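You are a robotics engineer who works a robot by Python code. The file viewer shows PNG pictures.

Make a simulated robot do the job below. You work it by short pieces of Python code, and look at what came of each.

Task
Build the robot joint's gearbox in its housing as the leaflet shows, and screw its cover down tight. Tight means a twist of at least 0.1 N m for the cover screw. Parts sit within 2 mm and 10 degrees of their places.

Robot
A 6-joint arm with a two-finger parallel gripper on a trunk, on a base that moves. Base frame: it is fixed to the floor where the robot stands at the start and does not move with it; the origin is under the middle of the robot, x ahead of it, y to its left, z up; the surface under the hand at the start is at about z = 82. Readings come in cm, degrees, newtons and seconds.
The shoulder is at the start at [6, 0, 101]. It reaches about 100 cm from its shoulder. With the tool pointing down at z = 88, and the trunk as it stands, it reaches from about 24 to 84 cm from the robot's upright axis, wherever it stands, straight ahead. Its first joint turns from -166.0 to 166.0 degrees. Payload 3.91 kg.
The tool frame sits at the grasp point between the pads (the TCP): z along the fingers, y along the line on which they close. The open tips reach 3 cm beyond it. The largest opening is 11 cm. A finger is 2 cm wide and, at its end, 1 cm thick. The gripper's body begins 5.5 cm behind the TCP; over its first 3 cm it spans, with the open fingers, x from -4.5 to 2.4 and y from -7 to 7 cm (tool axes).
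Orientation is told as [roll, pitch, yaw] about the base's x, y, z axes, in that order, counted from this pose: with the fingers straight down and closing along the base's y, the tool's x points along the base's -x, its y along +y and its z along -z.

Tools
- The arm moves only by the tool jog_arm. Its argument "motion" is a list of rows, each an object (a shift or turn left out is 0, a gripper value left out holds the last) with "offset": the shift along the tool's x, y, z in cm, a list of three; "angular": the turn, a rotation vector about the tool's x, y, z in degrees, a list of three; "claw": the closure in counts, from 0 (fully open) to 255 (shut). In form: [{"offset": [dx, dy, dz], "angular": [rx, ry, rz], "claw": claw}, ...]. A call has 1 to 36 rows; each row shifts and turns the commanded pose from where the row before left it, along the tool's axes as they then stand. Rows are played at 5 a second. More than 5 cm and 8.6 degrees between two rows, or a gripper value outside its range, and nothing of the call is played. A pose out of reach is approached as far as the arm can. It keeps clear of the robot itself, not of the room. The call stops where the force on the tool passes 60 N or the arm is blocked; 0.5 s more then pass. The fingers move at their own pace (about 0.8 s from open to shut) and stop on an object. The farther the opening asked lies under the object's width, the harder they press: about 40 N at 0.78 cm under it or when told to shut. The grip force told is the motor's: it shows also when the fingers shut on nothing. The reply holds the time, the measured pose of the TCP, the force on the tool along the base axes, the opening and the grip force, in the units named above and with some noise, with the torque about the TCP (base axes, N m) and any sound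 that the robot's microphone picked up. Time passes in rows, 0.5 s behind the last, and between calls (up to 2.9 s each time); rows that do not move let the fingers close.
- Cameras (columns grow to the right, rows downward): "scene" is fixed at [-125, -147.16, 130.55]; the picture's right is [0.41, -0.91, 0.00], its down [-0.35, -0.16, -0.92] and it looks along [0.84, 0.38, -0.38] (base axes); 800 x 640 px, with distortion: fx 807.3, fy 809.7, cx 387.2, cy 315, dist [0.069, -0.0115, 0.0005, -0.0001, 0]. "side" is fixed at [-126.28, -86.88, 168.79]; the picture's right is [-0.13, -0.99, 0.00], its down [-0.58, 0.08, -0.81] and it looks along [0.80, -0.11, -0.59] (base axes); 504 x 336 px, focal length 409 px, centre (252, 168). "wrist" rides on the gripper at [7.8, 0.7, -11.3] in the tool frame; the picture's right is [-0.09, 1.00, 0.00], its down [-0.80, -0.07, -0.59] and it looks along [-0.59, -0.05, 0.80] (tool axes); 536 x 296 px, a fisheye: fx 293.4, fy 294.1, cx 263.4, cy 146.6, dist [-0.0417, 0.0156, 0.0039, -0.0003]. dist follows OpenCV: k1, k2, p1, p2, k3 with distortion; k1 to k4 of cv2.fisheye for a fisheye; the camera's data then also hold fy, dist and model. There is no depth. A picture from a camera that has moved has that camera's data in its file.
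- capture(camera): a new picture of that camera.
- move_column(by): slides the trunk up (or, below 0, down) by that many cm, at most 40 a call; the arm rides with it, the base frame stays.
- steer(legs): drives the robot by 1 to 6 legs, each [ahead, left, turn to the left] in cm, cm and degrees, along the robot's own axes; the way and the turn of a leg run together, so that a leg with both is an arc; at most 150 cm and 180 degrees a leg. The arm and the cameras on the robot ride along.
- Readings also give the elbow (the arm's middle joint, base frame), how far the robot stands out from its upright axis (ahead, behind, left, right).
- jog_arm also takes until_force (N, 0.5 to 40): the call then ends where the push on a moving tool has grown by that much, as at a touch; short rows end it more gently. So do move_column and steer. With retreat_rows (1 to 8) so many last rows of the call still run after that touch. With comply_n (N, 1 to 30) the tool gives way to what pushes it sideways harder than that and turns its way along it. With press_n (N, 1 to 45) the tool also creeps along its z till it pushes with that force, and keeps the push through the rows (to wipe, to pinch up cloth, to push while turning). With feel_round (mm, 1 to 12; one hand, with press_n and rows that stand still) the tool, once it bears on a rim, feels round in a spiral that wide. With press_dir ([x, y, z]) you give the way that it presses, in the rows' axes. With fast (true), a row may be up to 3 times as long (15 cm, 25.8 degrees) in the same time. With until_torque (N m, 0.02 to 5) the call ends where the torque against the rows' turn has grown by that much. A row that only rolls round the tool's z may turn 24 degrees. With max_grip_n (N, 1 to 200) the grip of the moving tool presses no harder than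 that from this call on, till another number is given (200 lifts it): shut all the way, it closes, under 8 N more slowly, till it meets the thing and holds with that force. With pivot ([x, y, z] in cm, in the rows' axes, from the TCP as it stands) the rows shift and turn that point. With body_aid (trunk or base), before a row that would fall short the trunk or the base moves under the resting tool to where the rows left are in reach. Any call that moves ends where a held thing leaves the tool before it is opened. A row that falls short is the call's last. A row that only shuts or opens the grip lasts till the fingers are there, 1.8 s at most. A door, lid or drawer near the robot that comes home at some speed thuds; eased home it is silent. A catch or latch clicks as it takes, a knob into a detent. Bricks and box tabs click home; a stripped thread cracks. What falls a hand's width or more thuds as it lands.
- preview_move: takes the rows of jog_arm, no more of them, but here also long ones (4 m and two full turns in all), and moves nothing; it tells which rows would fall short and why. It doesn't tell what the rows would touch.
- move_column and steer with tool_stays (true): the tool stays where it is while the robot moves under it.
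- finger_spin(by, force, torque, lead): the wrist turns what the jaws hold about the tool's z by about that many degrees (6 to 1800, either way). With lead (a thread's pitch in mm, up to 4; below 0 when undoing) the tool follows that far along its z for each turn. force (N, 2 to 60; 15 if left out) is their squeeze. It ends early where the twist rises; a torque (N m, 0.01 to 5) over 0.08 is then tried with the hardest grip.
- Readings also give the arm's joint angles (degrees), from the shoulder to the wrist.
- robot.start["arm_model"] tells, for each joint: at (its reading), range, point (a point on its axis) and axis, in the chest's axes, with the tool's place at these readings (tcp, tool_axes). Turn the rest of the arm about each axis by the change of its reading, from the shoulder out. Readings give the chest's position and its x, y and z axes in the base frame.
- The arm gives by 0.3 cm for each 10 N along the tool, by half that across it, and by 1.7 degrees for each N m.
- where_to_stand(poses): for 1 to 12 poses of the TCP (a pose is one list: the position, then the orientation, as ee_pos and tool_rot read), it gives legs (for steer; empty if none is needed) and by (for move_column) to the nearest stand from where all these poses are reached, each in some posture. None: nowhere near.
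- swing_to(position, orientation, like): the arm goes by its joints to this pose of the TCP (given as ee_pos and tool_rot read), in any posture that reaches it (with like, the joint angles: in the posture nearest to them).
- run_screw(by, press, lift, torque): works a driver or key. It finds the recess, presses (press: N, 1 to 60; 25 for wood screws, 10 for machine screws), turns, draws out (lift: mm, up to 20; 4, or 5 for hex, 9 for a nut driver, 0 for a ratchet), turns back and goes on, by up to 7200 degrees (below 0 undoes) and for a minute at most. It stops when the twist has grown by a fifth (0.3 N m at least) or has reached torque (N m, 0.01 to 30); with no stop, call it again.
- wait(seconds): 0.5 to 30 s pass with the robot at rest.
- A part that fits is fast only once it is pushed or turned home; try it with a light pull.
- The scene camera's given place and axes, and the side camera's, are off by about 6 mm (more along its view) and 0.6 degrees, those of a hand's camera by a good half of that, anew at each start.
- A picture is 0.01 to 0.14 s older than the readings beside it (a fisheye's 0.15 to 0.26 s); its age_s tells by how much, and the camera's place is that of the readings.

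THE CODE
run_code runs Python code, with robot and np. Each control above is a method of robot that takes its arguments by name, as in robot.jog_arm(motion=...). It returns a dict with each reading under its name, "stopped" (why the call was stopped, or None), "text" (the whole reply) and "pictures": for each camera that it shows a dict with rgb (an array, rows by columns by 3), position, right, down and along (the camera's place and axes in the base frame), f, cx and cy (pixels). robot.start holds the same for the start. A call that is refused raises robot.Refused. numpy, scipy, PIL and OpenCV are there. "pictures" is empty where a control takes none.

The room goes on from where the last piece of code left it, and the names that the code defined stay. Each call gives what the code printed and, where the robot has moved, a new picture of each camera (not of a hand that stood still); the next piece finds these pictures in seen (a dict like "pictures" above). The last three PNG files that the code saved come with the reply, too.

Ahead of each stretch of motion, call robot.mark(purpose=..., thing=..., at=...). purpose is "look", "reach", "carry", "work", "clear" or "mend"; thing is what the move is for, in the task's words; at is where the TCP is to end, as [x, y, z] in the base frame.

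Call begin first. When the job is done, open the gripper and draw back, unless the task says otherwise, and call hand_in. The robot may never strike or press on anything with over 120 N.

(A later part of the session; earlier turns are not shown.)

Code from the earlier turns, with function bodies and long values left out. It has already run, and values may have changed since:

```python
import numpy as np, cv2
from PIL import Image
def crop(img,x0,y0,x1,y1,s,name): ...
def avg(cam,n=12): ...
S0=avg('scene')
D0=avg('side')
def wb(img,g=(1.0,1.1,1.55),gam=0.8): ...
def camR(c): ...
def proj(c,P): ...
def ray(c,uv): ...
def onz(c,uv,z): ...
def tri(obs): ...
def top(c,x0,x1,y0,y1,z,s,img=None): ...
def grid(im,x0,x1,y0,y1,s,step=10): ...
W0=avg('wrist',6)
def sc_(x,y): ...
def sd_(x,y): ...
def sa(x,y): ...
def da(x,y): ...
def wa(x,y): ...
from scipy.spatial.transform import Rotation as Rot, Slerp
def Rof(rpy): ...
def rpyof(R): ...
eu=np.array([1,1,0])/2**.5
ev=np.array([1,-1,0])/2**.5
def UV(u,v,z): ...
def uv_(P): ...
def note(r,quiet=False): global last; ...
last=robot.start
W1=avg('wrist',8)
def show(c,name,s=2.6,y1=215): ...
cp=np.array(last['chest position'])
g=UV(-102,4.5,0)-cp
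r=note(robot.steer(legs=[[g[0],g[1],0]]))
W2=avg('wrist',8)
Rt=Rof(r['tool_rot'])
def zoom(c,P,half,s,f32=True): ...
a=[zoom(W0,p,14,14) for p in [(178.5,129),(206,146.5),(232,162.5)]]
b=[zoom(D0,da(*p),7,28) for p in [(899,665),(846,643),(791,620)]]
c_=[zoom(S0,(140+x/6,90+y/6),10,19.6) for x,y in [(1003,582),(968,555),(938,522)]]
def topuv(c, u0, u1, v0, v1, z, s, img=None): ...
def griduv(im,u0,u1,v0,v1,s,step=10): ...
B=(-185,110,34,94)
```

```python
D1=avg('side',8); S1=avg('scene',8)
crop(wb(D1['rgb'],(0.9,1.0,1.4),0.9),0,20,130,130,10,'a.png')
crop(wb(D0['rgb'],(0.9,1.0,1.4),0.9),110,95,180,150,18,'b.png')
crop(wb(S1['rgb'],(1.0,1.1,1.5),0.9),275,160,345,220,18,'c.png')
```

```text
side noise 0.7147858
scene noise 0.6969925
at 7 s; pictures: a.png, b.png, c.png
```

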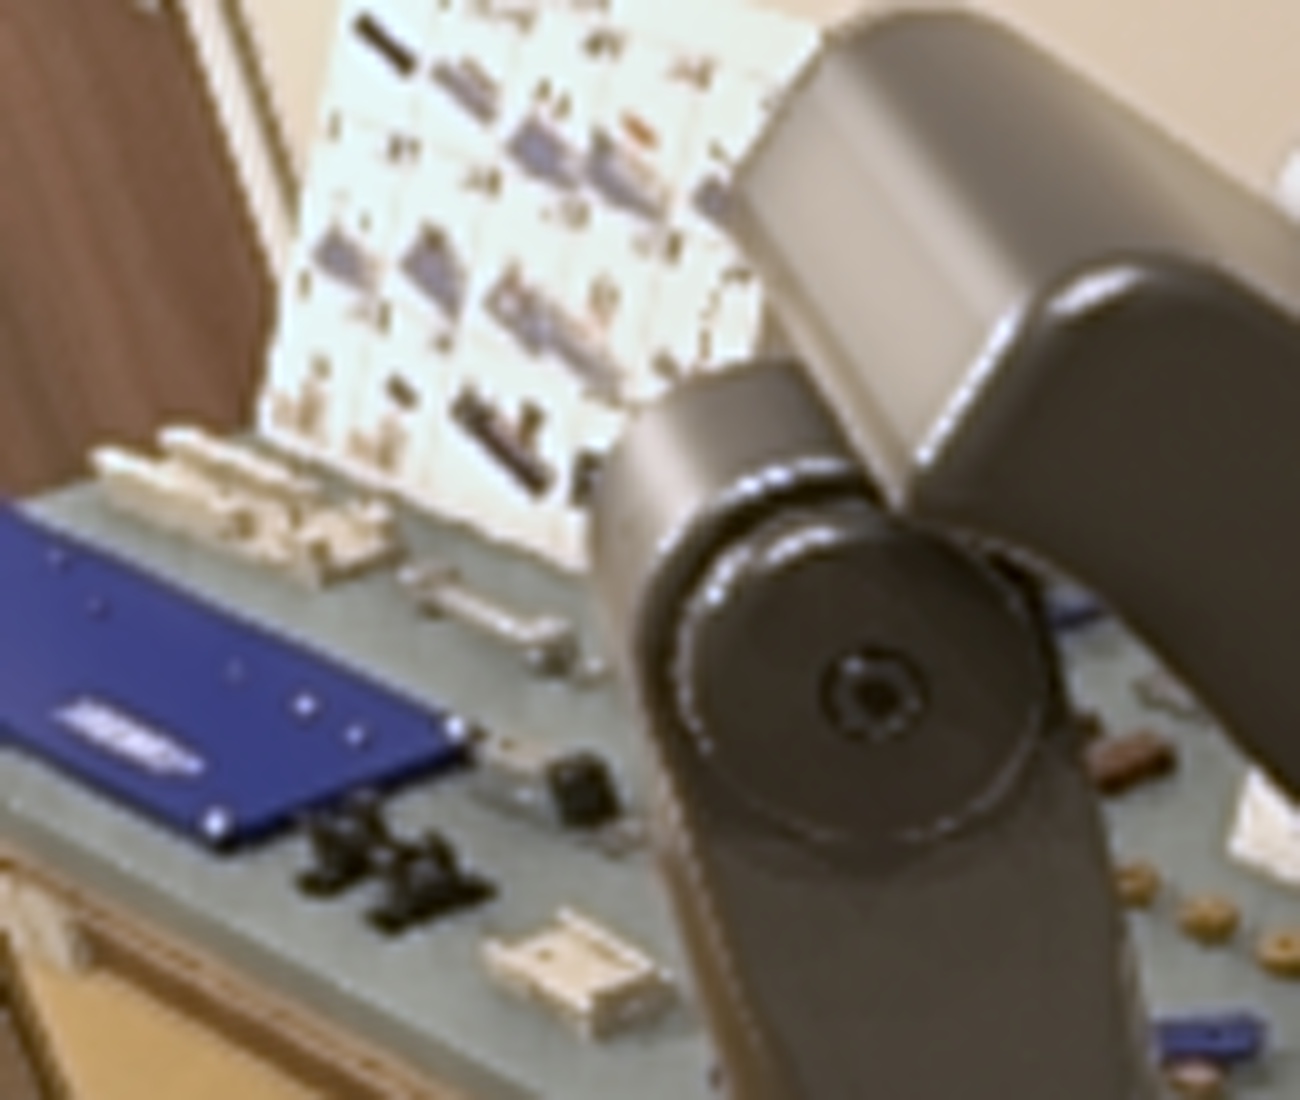

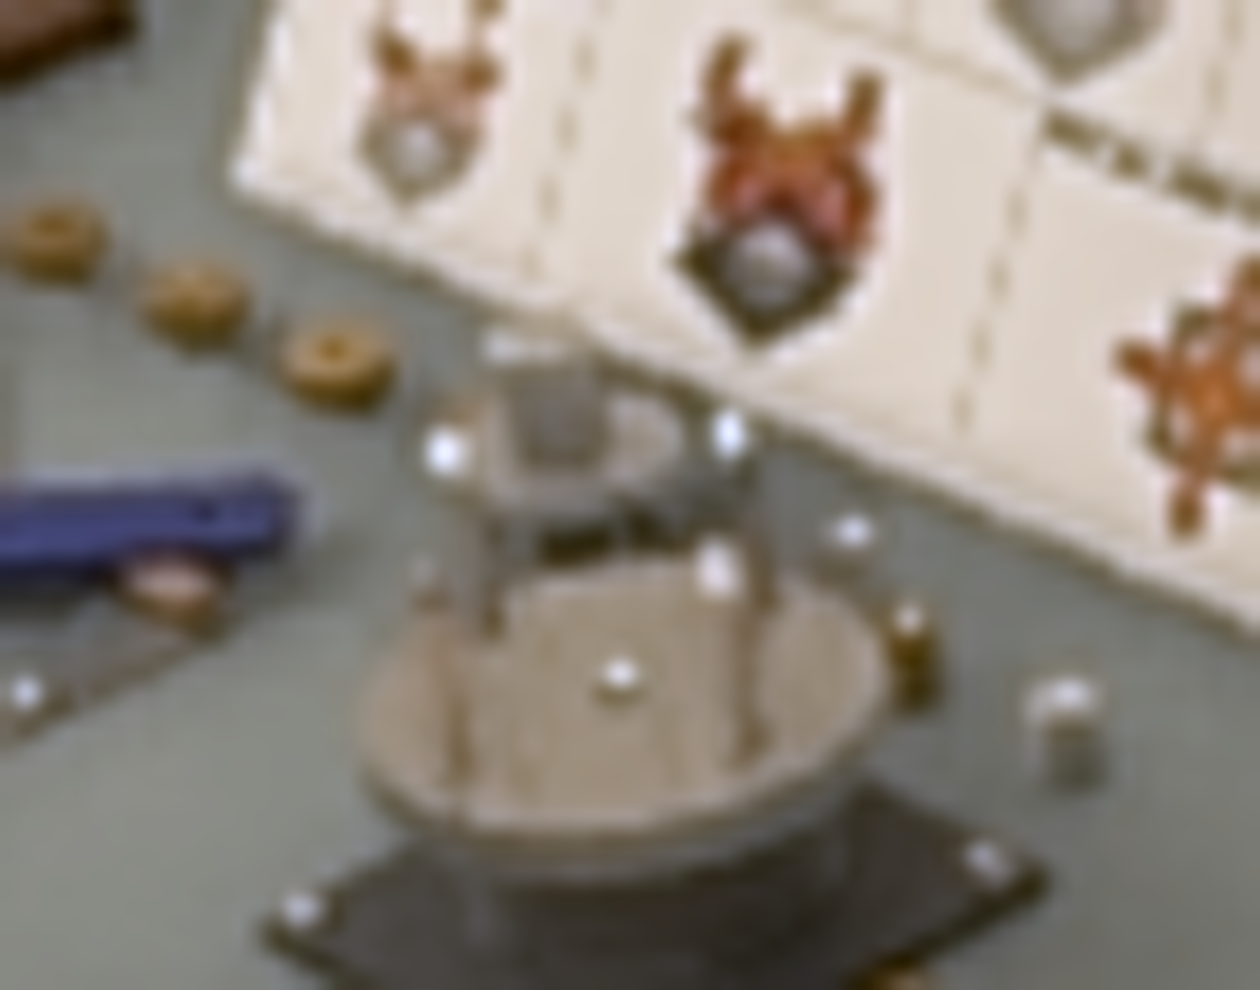

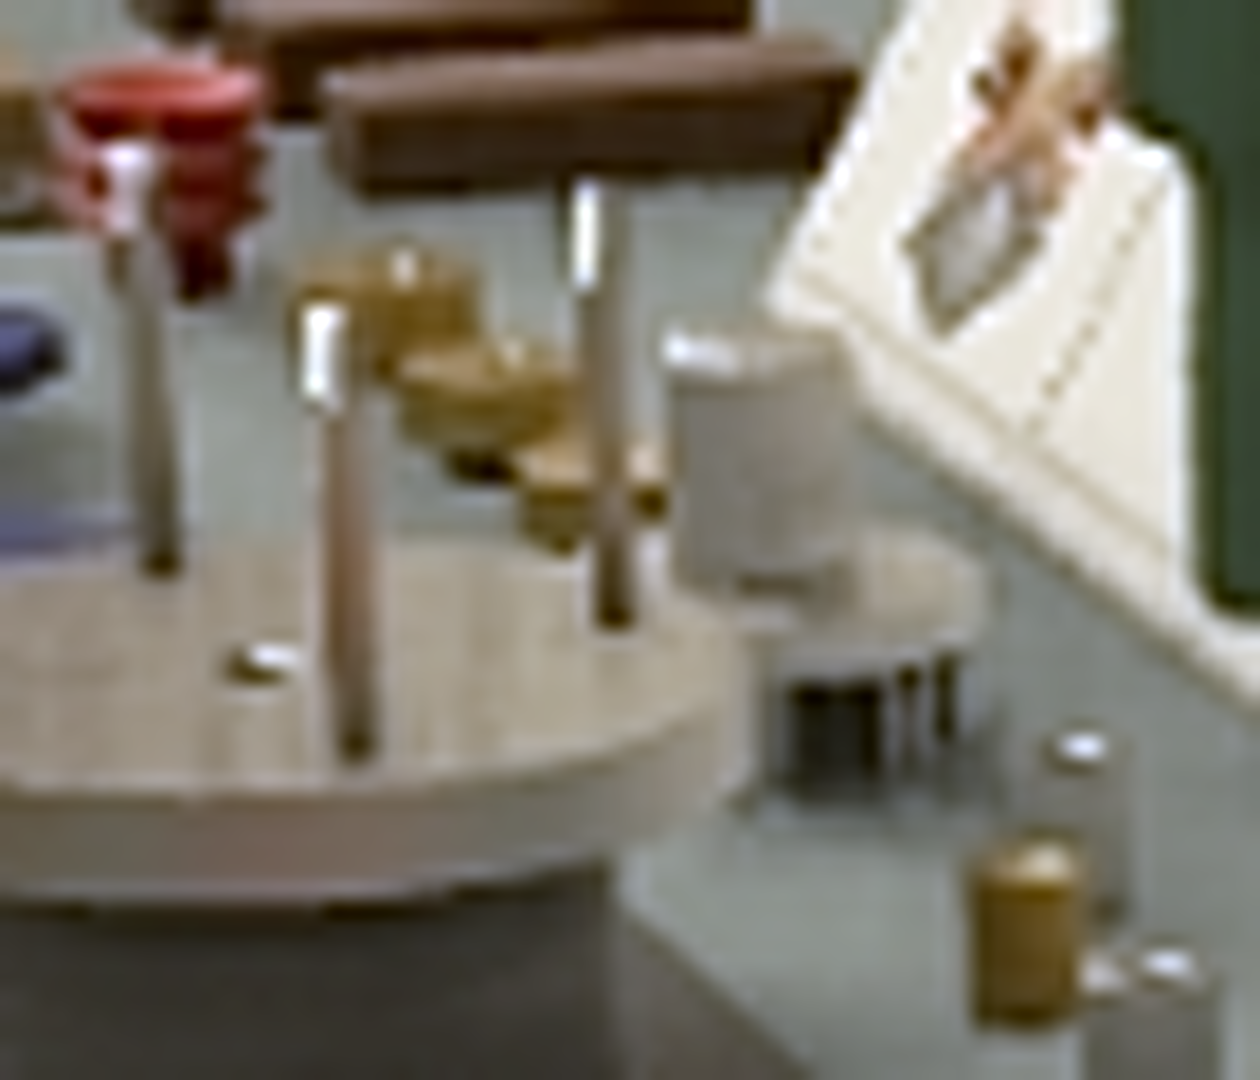

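```python
CMD={'p':np.array(last['ee_pos'],float),'R':Rof(last['tool_rot'])}
def resync(r=None):
    r=r or last; CMD['p']=np.array(r['ee_pos'],float); CMD['R']=Rof(r['tool_rot'])
def rounded(pts,rad):
    pts=[np.array(p,float) for p in pts]; out=[pts[0]]
    for i in range(1,len(pts)-1):
        a,b,c=pts[i-1],pts[i],pts[i+1]; la,lc=np.linalg.norm(a-b),np.linalg.norm(c-b)
        if la<1e-6 or lc<1e-6: continue
        ra=min(rad,la*(0.9 if i==1 else 0.5)); rc=min(rad,lc*(0.9 if i==len(pts)-2 else 0.5))
        p0=b+(a-b)/la*ra; p2=b+(c-b)/lc*rc
        for t in np.linspace(0,1,12): out.append((1-t)**2*p0+2*t*(1-t)*b+t*t*p2)
    out.append(pts[-1]); return np.array(out)
def plan(way,Rend=None,vmax=4.2,wmax=8.0,rad=5,rot_span=(0,1),nmin=2,p0=None,Rs=None):
    p0=CMD['p'] if p0 is None else p0; Rs=CMD['R'] if Rs is None else Rs
    Rend=Rs if Rend is None else Rend
    P=rounded([p0]+list(way),rad); s=np.r_[0,np.cumsum(np.linalg.norm(np.diff(P,axis=0),axis=1))]; Ltot=s[-1]
    rv=Rot.from_matrix(Rs.T@Rend).as_rotvec()
    for n in range(nmin,400):
        t=np.arange(n+1)/n; a=min(0.5,3.0/n)
        f=np.where(t<a,t*t/(2*a),np.where(t>1-a,(1-a)-(1-t)**2/(2*a),t-a/2))/(1-a)
        fr=np.clip((f-rot_span[0])/(rot_span[1]-rot_span[0]),0,1)
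        if np.diff(f).max()*Ltot<=vmax and np.diff(fr).max()*np.degrees(np.linalg.norm(rv))<=wmax: break
    pos=np.stack([np.interp(f*Ltot,s,P[:,k]) for k in range(3)],1)
    return [(pos[i],Rs@Rot.from_rotvec(rv*fr[i]).as_matrix()) for i in range(1,n+1)]
def torows(poses,claws=None):
    p,R=CMD['p'],CMD['R']; rows=[]
    for i,(q,Q) in enumerate(poses):
        row={'offset':[float(x) for x in R.T@(q-p)],'angular':[float(x) for x in Rot.from_matrix(R.T@Q).as_rotvec(degrees=True)]}
        if claws is not None and claws[i] is not None: row['claw']=int(claws[i])
        rows.append(row); p,R=q,Q
    return rows
def clawof(w): return int(round(255*(1-w/11.0)))
def run(poses,claws=None,quiet=False,**kw):
    for i in range(0,len(poses),36):
        ch=poses[i:i+36]; rows=torows(ch,None if claws is None else claws[i:i+36])
        r=note(robot.jog_arm(motion=rows,**kw),quiet)
        if r['stopped']: resync(r); print(r['text'][:600]); return r
        CMD['p'],CMD['R']=ch[-1][0].copy(),ch[-1][1].copy()
    if not quiet: print('   err vs cmd',np.round(np.array(r['ee_pos'])-CMD['p'],2),'rot',np.round(np.array(r['tool_rot'])-rpyof(CMD['R']),2))
    return r
def Y(yaw): return Rof([0,0,yaw])
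cp=np.array(last['chest position']); g=UV(-68,4.5,0)-cp; g[2]=0
robot.mark(purpose='reach',thing='brass cam',at=list(UV(-19,59,101)))
r=note(robot.steer(legs=[[g[0],g[1],0]])); print(r['chest position'],uv_(r['chest position']),r['chest axes']); resync()
W3=avg('wrist',8); show(W3,'b.png')
poses=plan([UV(-19,57,109),UV(-19,59,101)],Y(-45),rad=12)
print(len(poses)); print(robot.preview_move(motion=torows(poses))['text'])
```

```text
stop: None | t 8.8 pos [-24.78, -90.05, 111.09] uv [-81.2   46.15 111.09] rot [0.1, 0.0, 0.1] F [-0.7, 0.2, -0.2] T [0.0, -0.02, 0.01] w 11.0 g 0.0
[-45.12, -51.32, 100.94] [-68.19   4.38 100.94] [[1.0, 0.0015, 0.0004], [-0.0015, 1.0, 0.0014], [-0.0004, -0.0014, 1.0]]
wrist noise 4.705472
20
every row is in reach
at 9 s; pictures: scene, wrist, side, b.png
```

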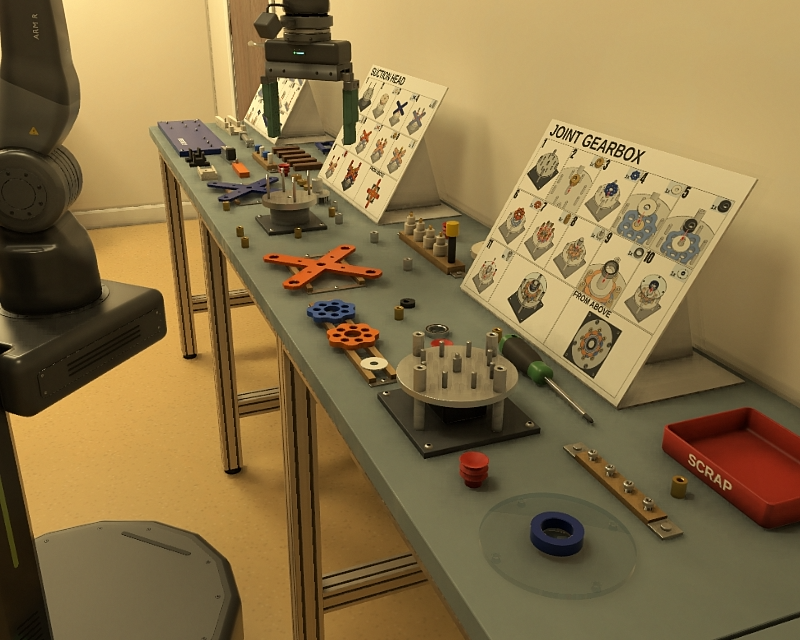

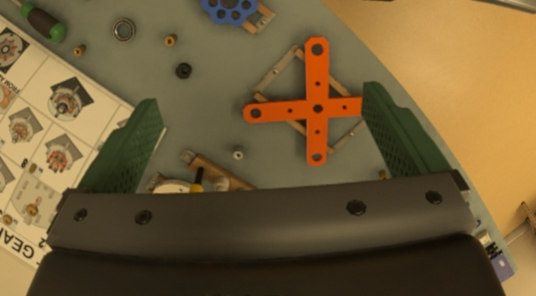

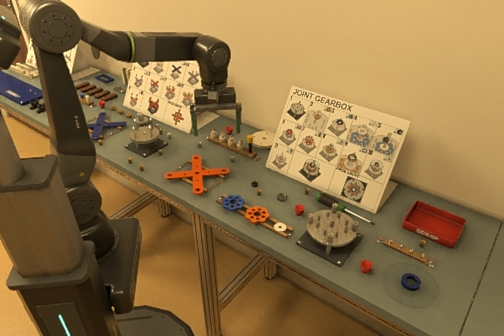

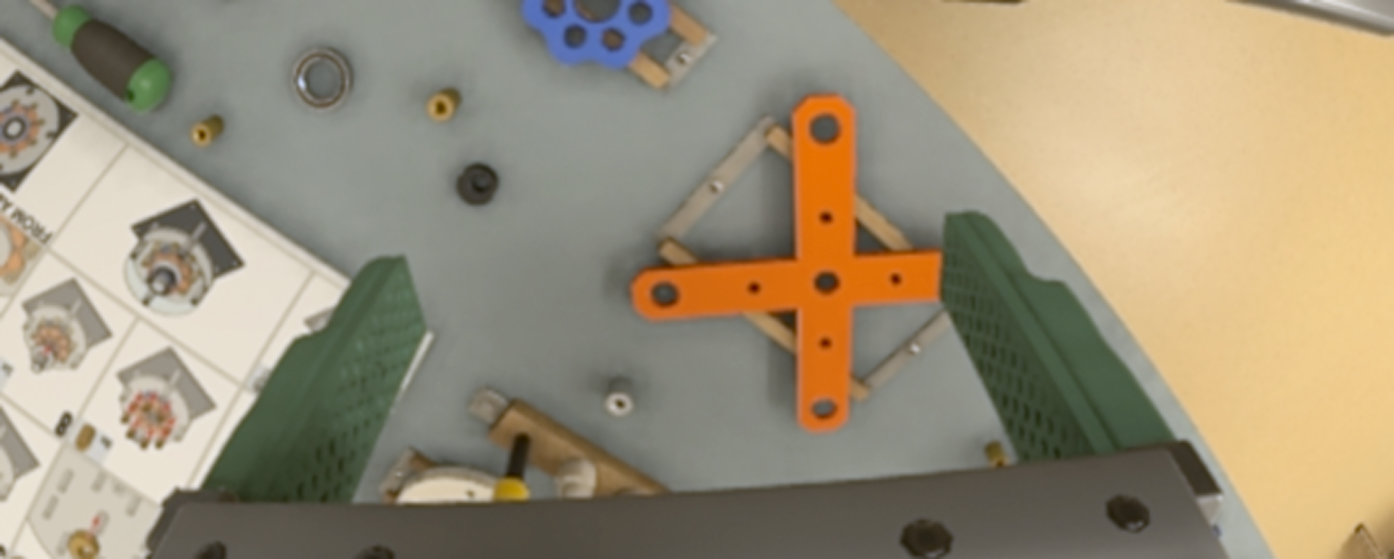

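```python
r=run(poses)
W4=avg('wrist',8); show(W4,'a.png'); print(r['joint angles'])
Rt=Rof(r['tool_rot']); print('cam in tool',Rt.T@(W4['position']-np.array(r['ee_pos'])), camR(W4)@Rt)
```

```text
stop: None | t 13.7 pos [28.37, -54.99, 100.86] uv [-18.82  58.94 100.86] rot [-0.1, 0.2, -44.8] F [-0.4, -0.7, 0.3] T [-0.01, 0.0, -0.04] w 11.0 g 0.1
   err vs cmd [ 0.09  0.16 -0.14] rot [-0.1  0.2  0.2]
wrist noise 2.1786404
[-2.1, 54.0, 0.0, 42.0, 0.1, 84.1, 46.9]
cam in tool [  7.78726318   0.64364632 -11.34402714] [[-0.08516175  0.99638027  0.00166374]
 [-0.80097456 -0.06748136 -0.59478268]
 [-0.59249521 -0.05199162  0.80392867]]
at 14 s; pictures: scene, wrist, side, a.png
```

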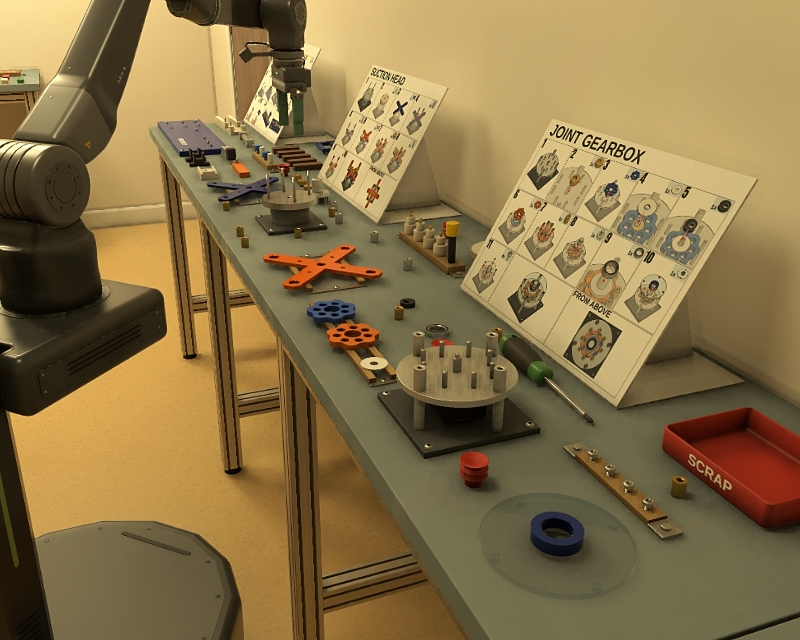

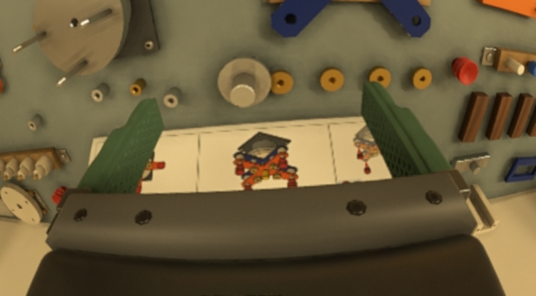

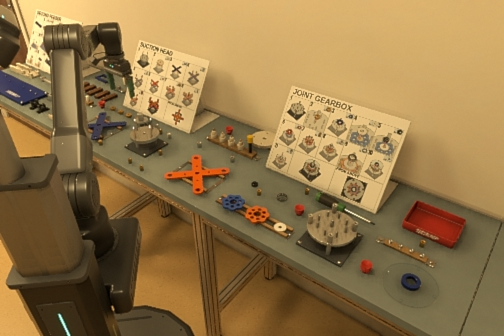

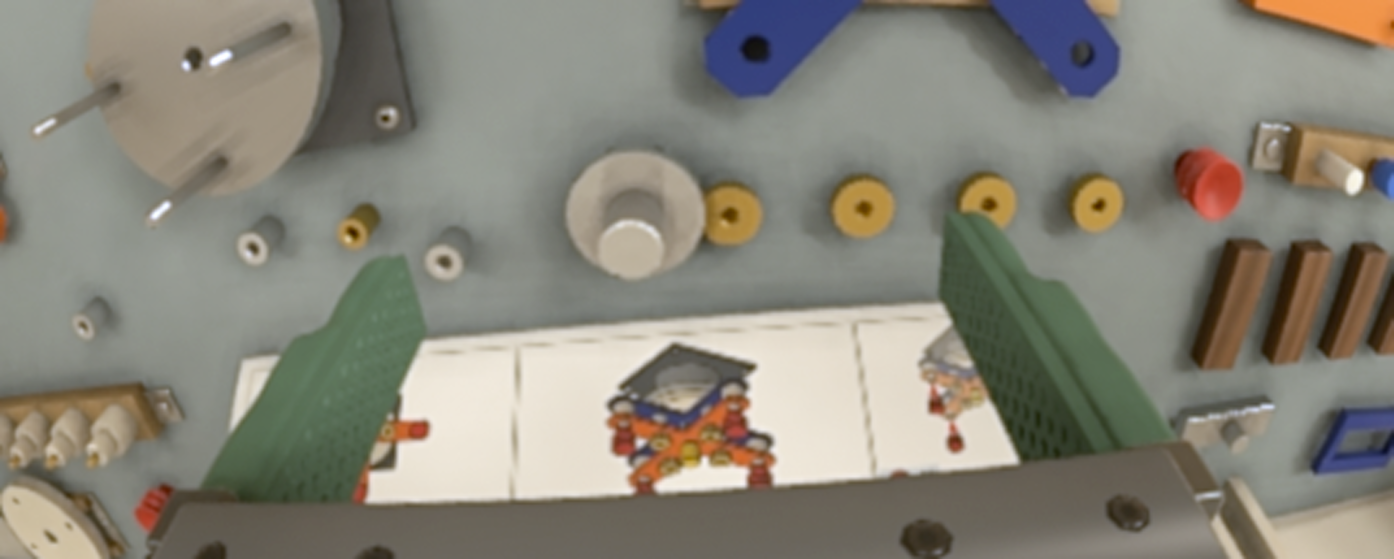

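```python
S2=avg('scene',12); D2=avg('side',12)
crop(wb(S2['rgb'],(0.9,1.0,1.4),0.9),0,40,90,160,10,'a.png')
crop(wb(S2['rgb'],(1.1,1.2,1.7),0.8),295,285,425,400,10,'b.png')
crop(wb(S2['rgb'],(1.1,1.2,1.7),0.8),450,390,800,640,4,'c.png')
```

```text
scene noise 0.7226821
side noise 0.7425529
at 14 s; pictures: a.png, b.png, c.png
```

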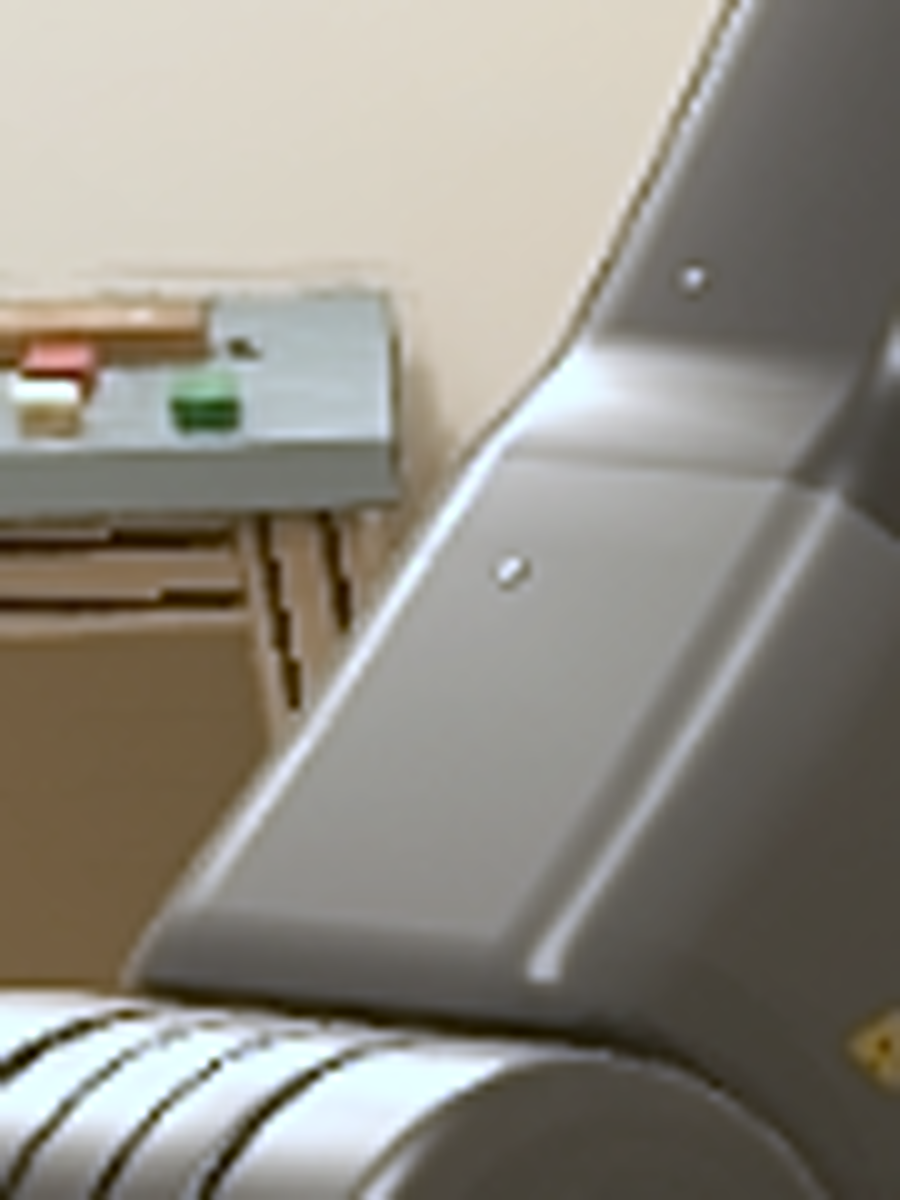

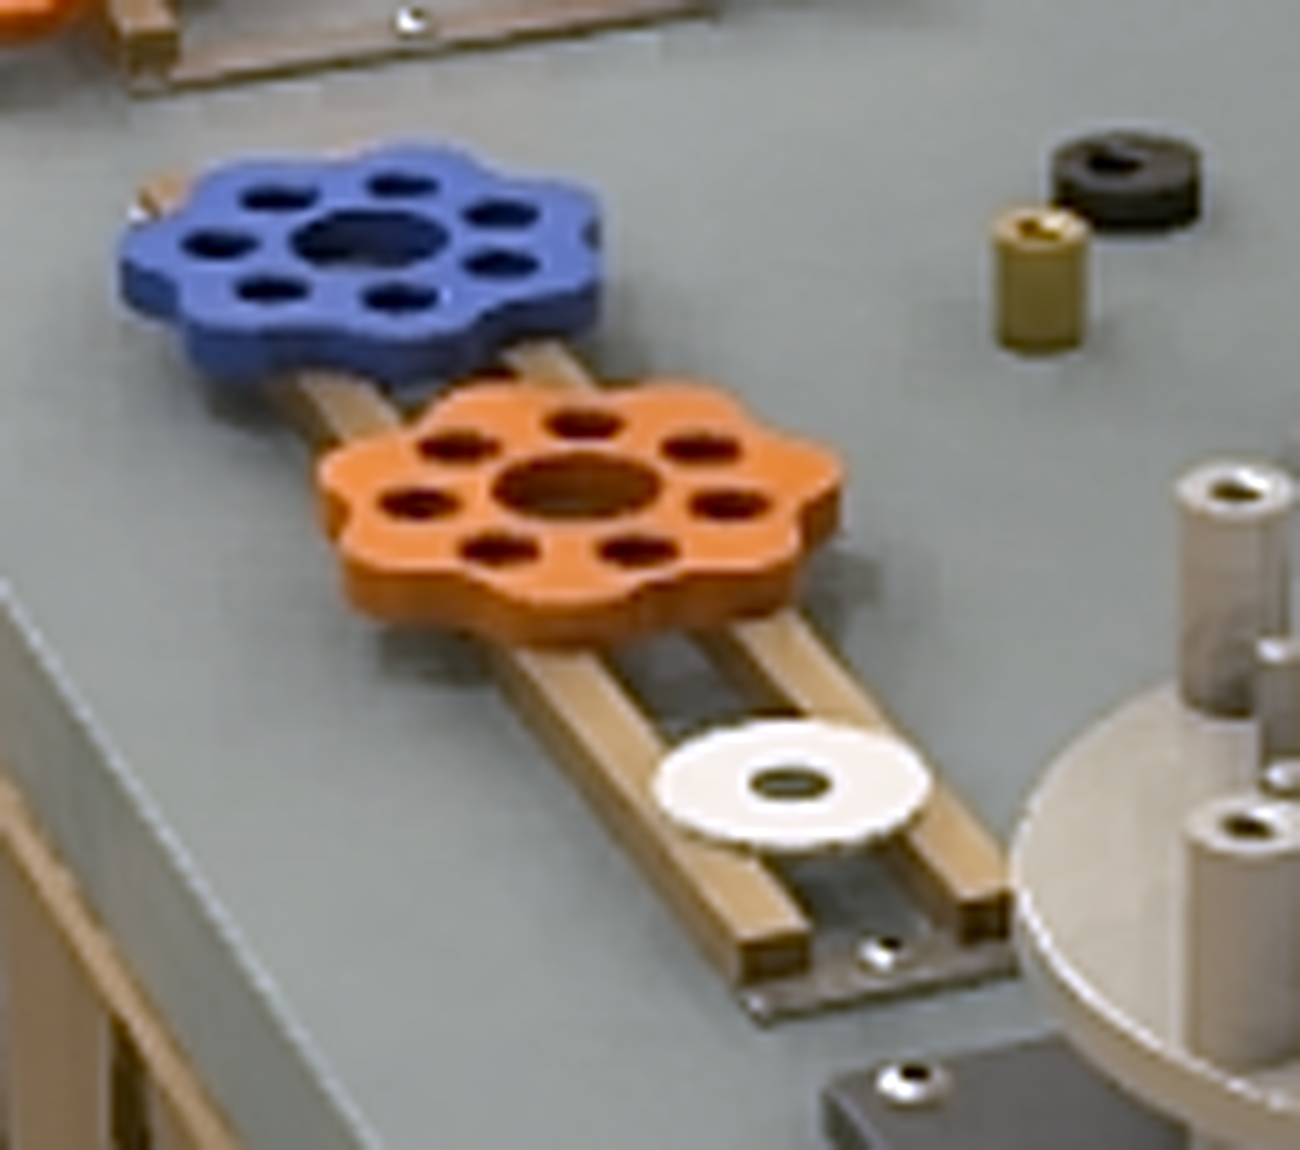

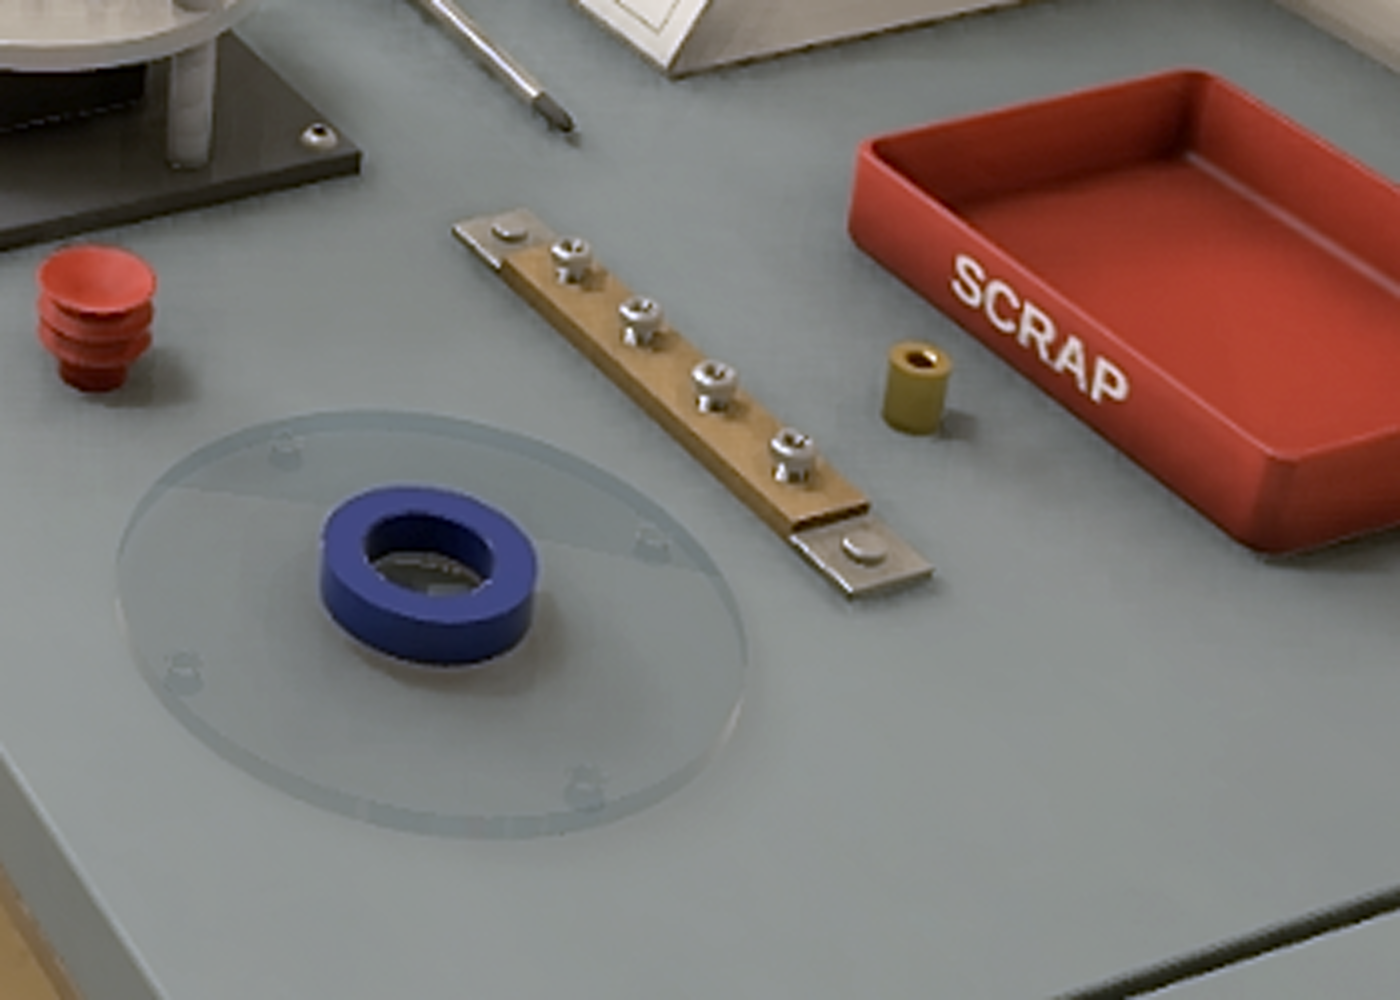

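```python
def zf(c,x0,y0,x1,y1,s,g=(1.0,1.12,1.6),gam=0.55):
    x=np.clip(c['f32'][y0:y1,x0:x1]/255*np.array(g),0,1)**gam
    return np.clip(cv2.resize((x*255).astype(np.float32),None,fx=s,fy=s,interpolation=cv2.INTER_CUBIC),0,255).astype(np.uint8)
a=zf(S2,305,172,340,212,18); b=zf(D2,130,108,158,140,22.5)
Image.fromarray(np.hstack([a,b])).save('a.png')
B=(-70,50,34,94)
Image.fromarray(np.vstack([griduv(topuv(c,*B,82.8,9),*B,9) for c in (W4,D0)])).save('b.png')
for px in [(24,74.5),(39,84),(39,69),(0,85),(20,80)]: P=onz(S2,px,82.8); print(P.round(1),uv_(P),np.linalg.norm(P-S2['position']))
Image.fromarray(zf(S2,0,62,45,95,28,(0.8,0.9,1.25),1.0)).save('c.png')
```

```text
[202.  207.9  82.8] [289.85  -4.17  82.8 ] 485.0580146981079
[175.6 170.8  82.8] [244.95   3.41  82.8 ] 440.1625592692532
[226.2 222.5  82.8] [317.28   2.68  82.8 ] 512.1202948510304
[163.7 182.5  82.8] [244.84 -13.27  82.8 ] 440.8366186029649
[183.1 190.6  82.8] [264.24  -5.34  82.8 ] 459.65706191462766
at 14 s; pictures: a.png, b.png, c.png
```

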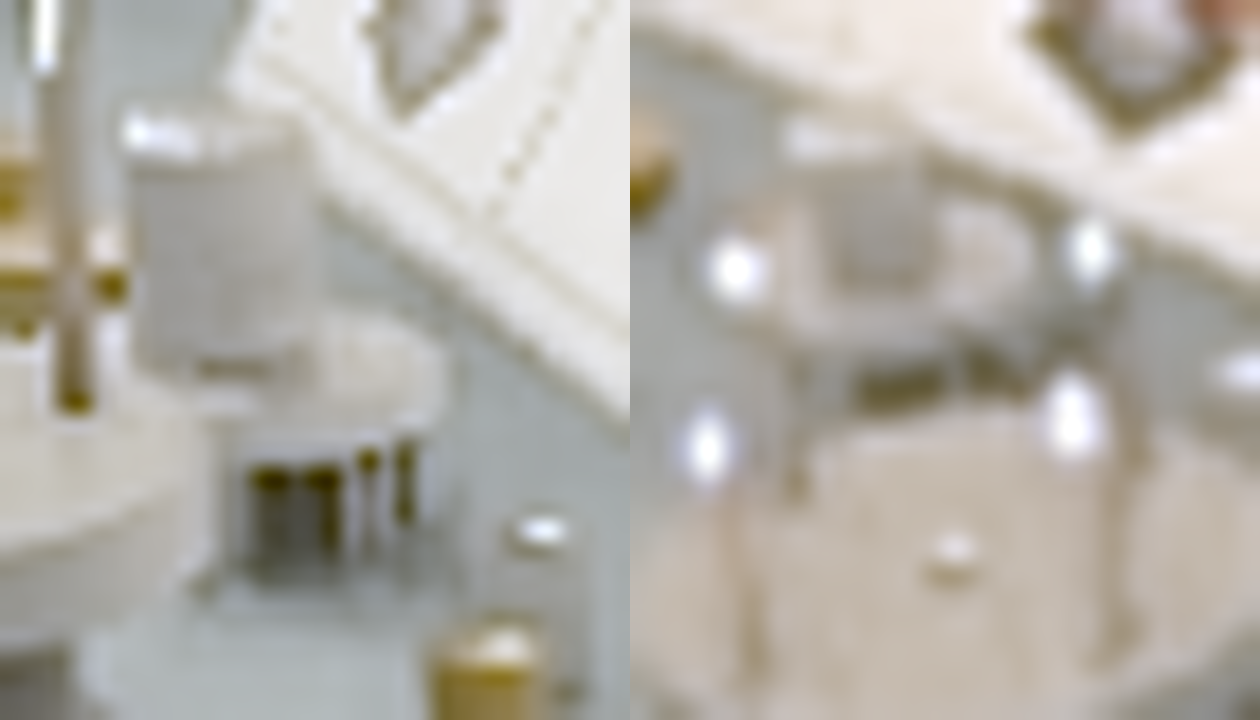

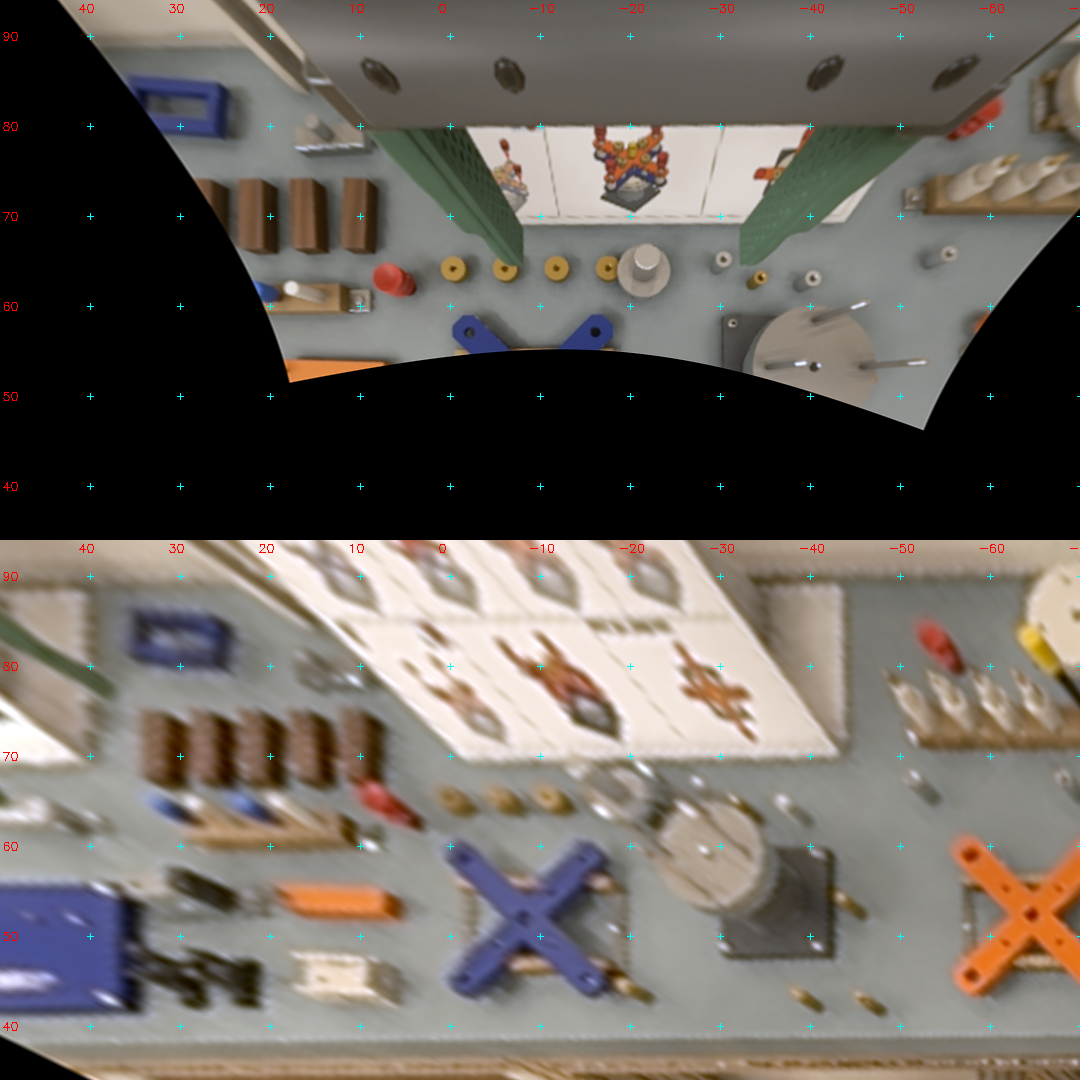

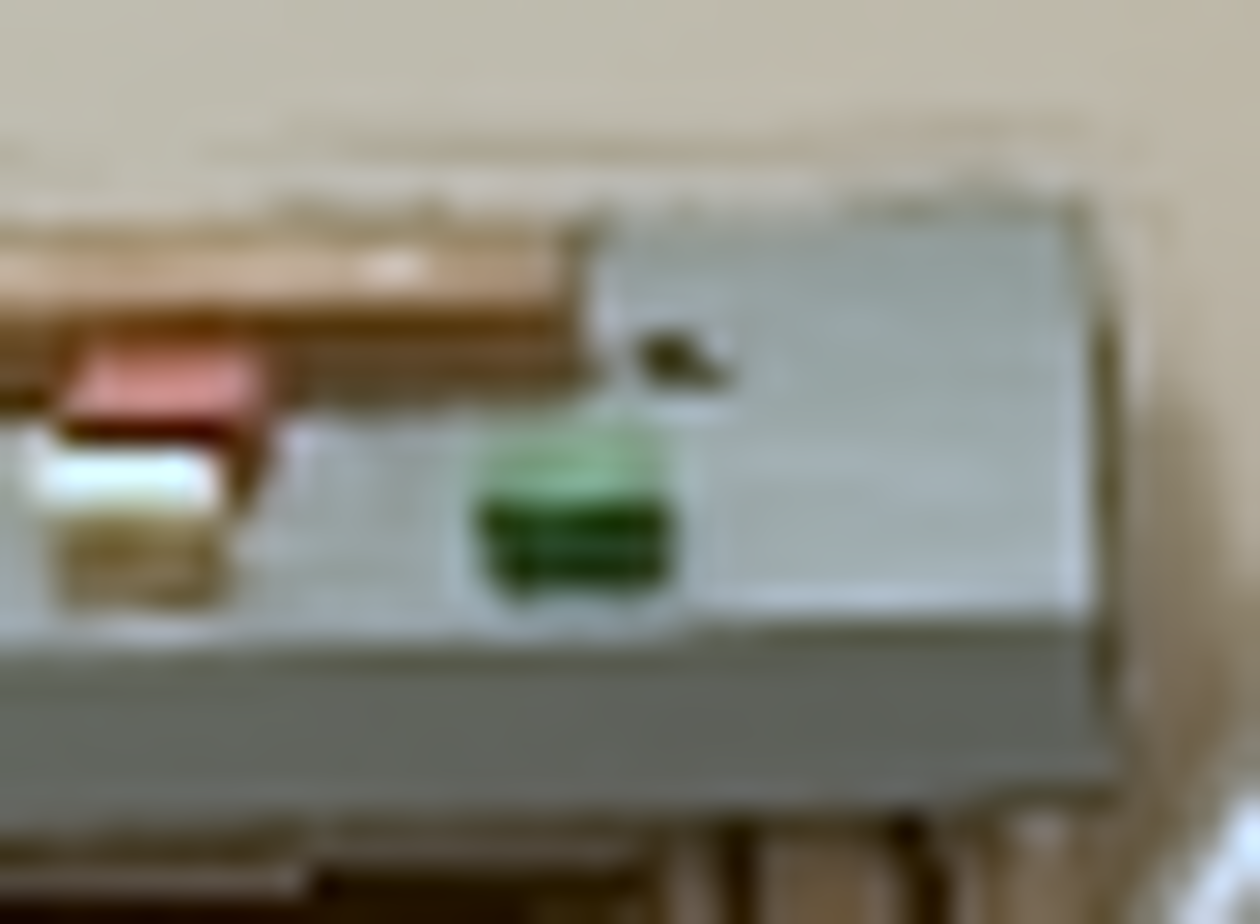

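```python
a=zf(D2,370,190,504,320,9,gam=0.8); Image.fromarray(a).save('a.png')
a=zf(W2,0,0,135,190,7,gam=0.8); b=zf(W4,440,0,536,190+60,7*190/250,gam=0.8)
h=min(a.shape[0],b.shape[0]); Image.fromarray(np.hstack([a[:h],b[:h]])).save('b.png')
a=zf(W4,205,50,445,115,6,gam=0.9); b=zf(W3,80,0,320,100,6,gam=0.8)
Image.fromarray(np.vstack([a,b])).save('c.png')
```

```text
at 14 s; pictures: a.png, b.png, c.png
```

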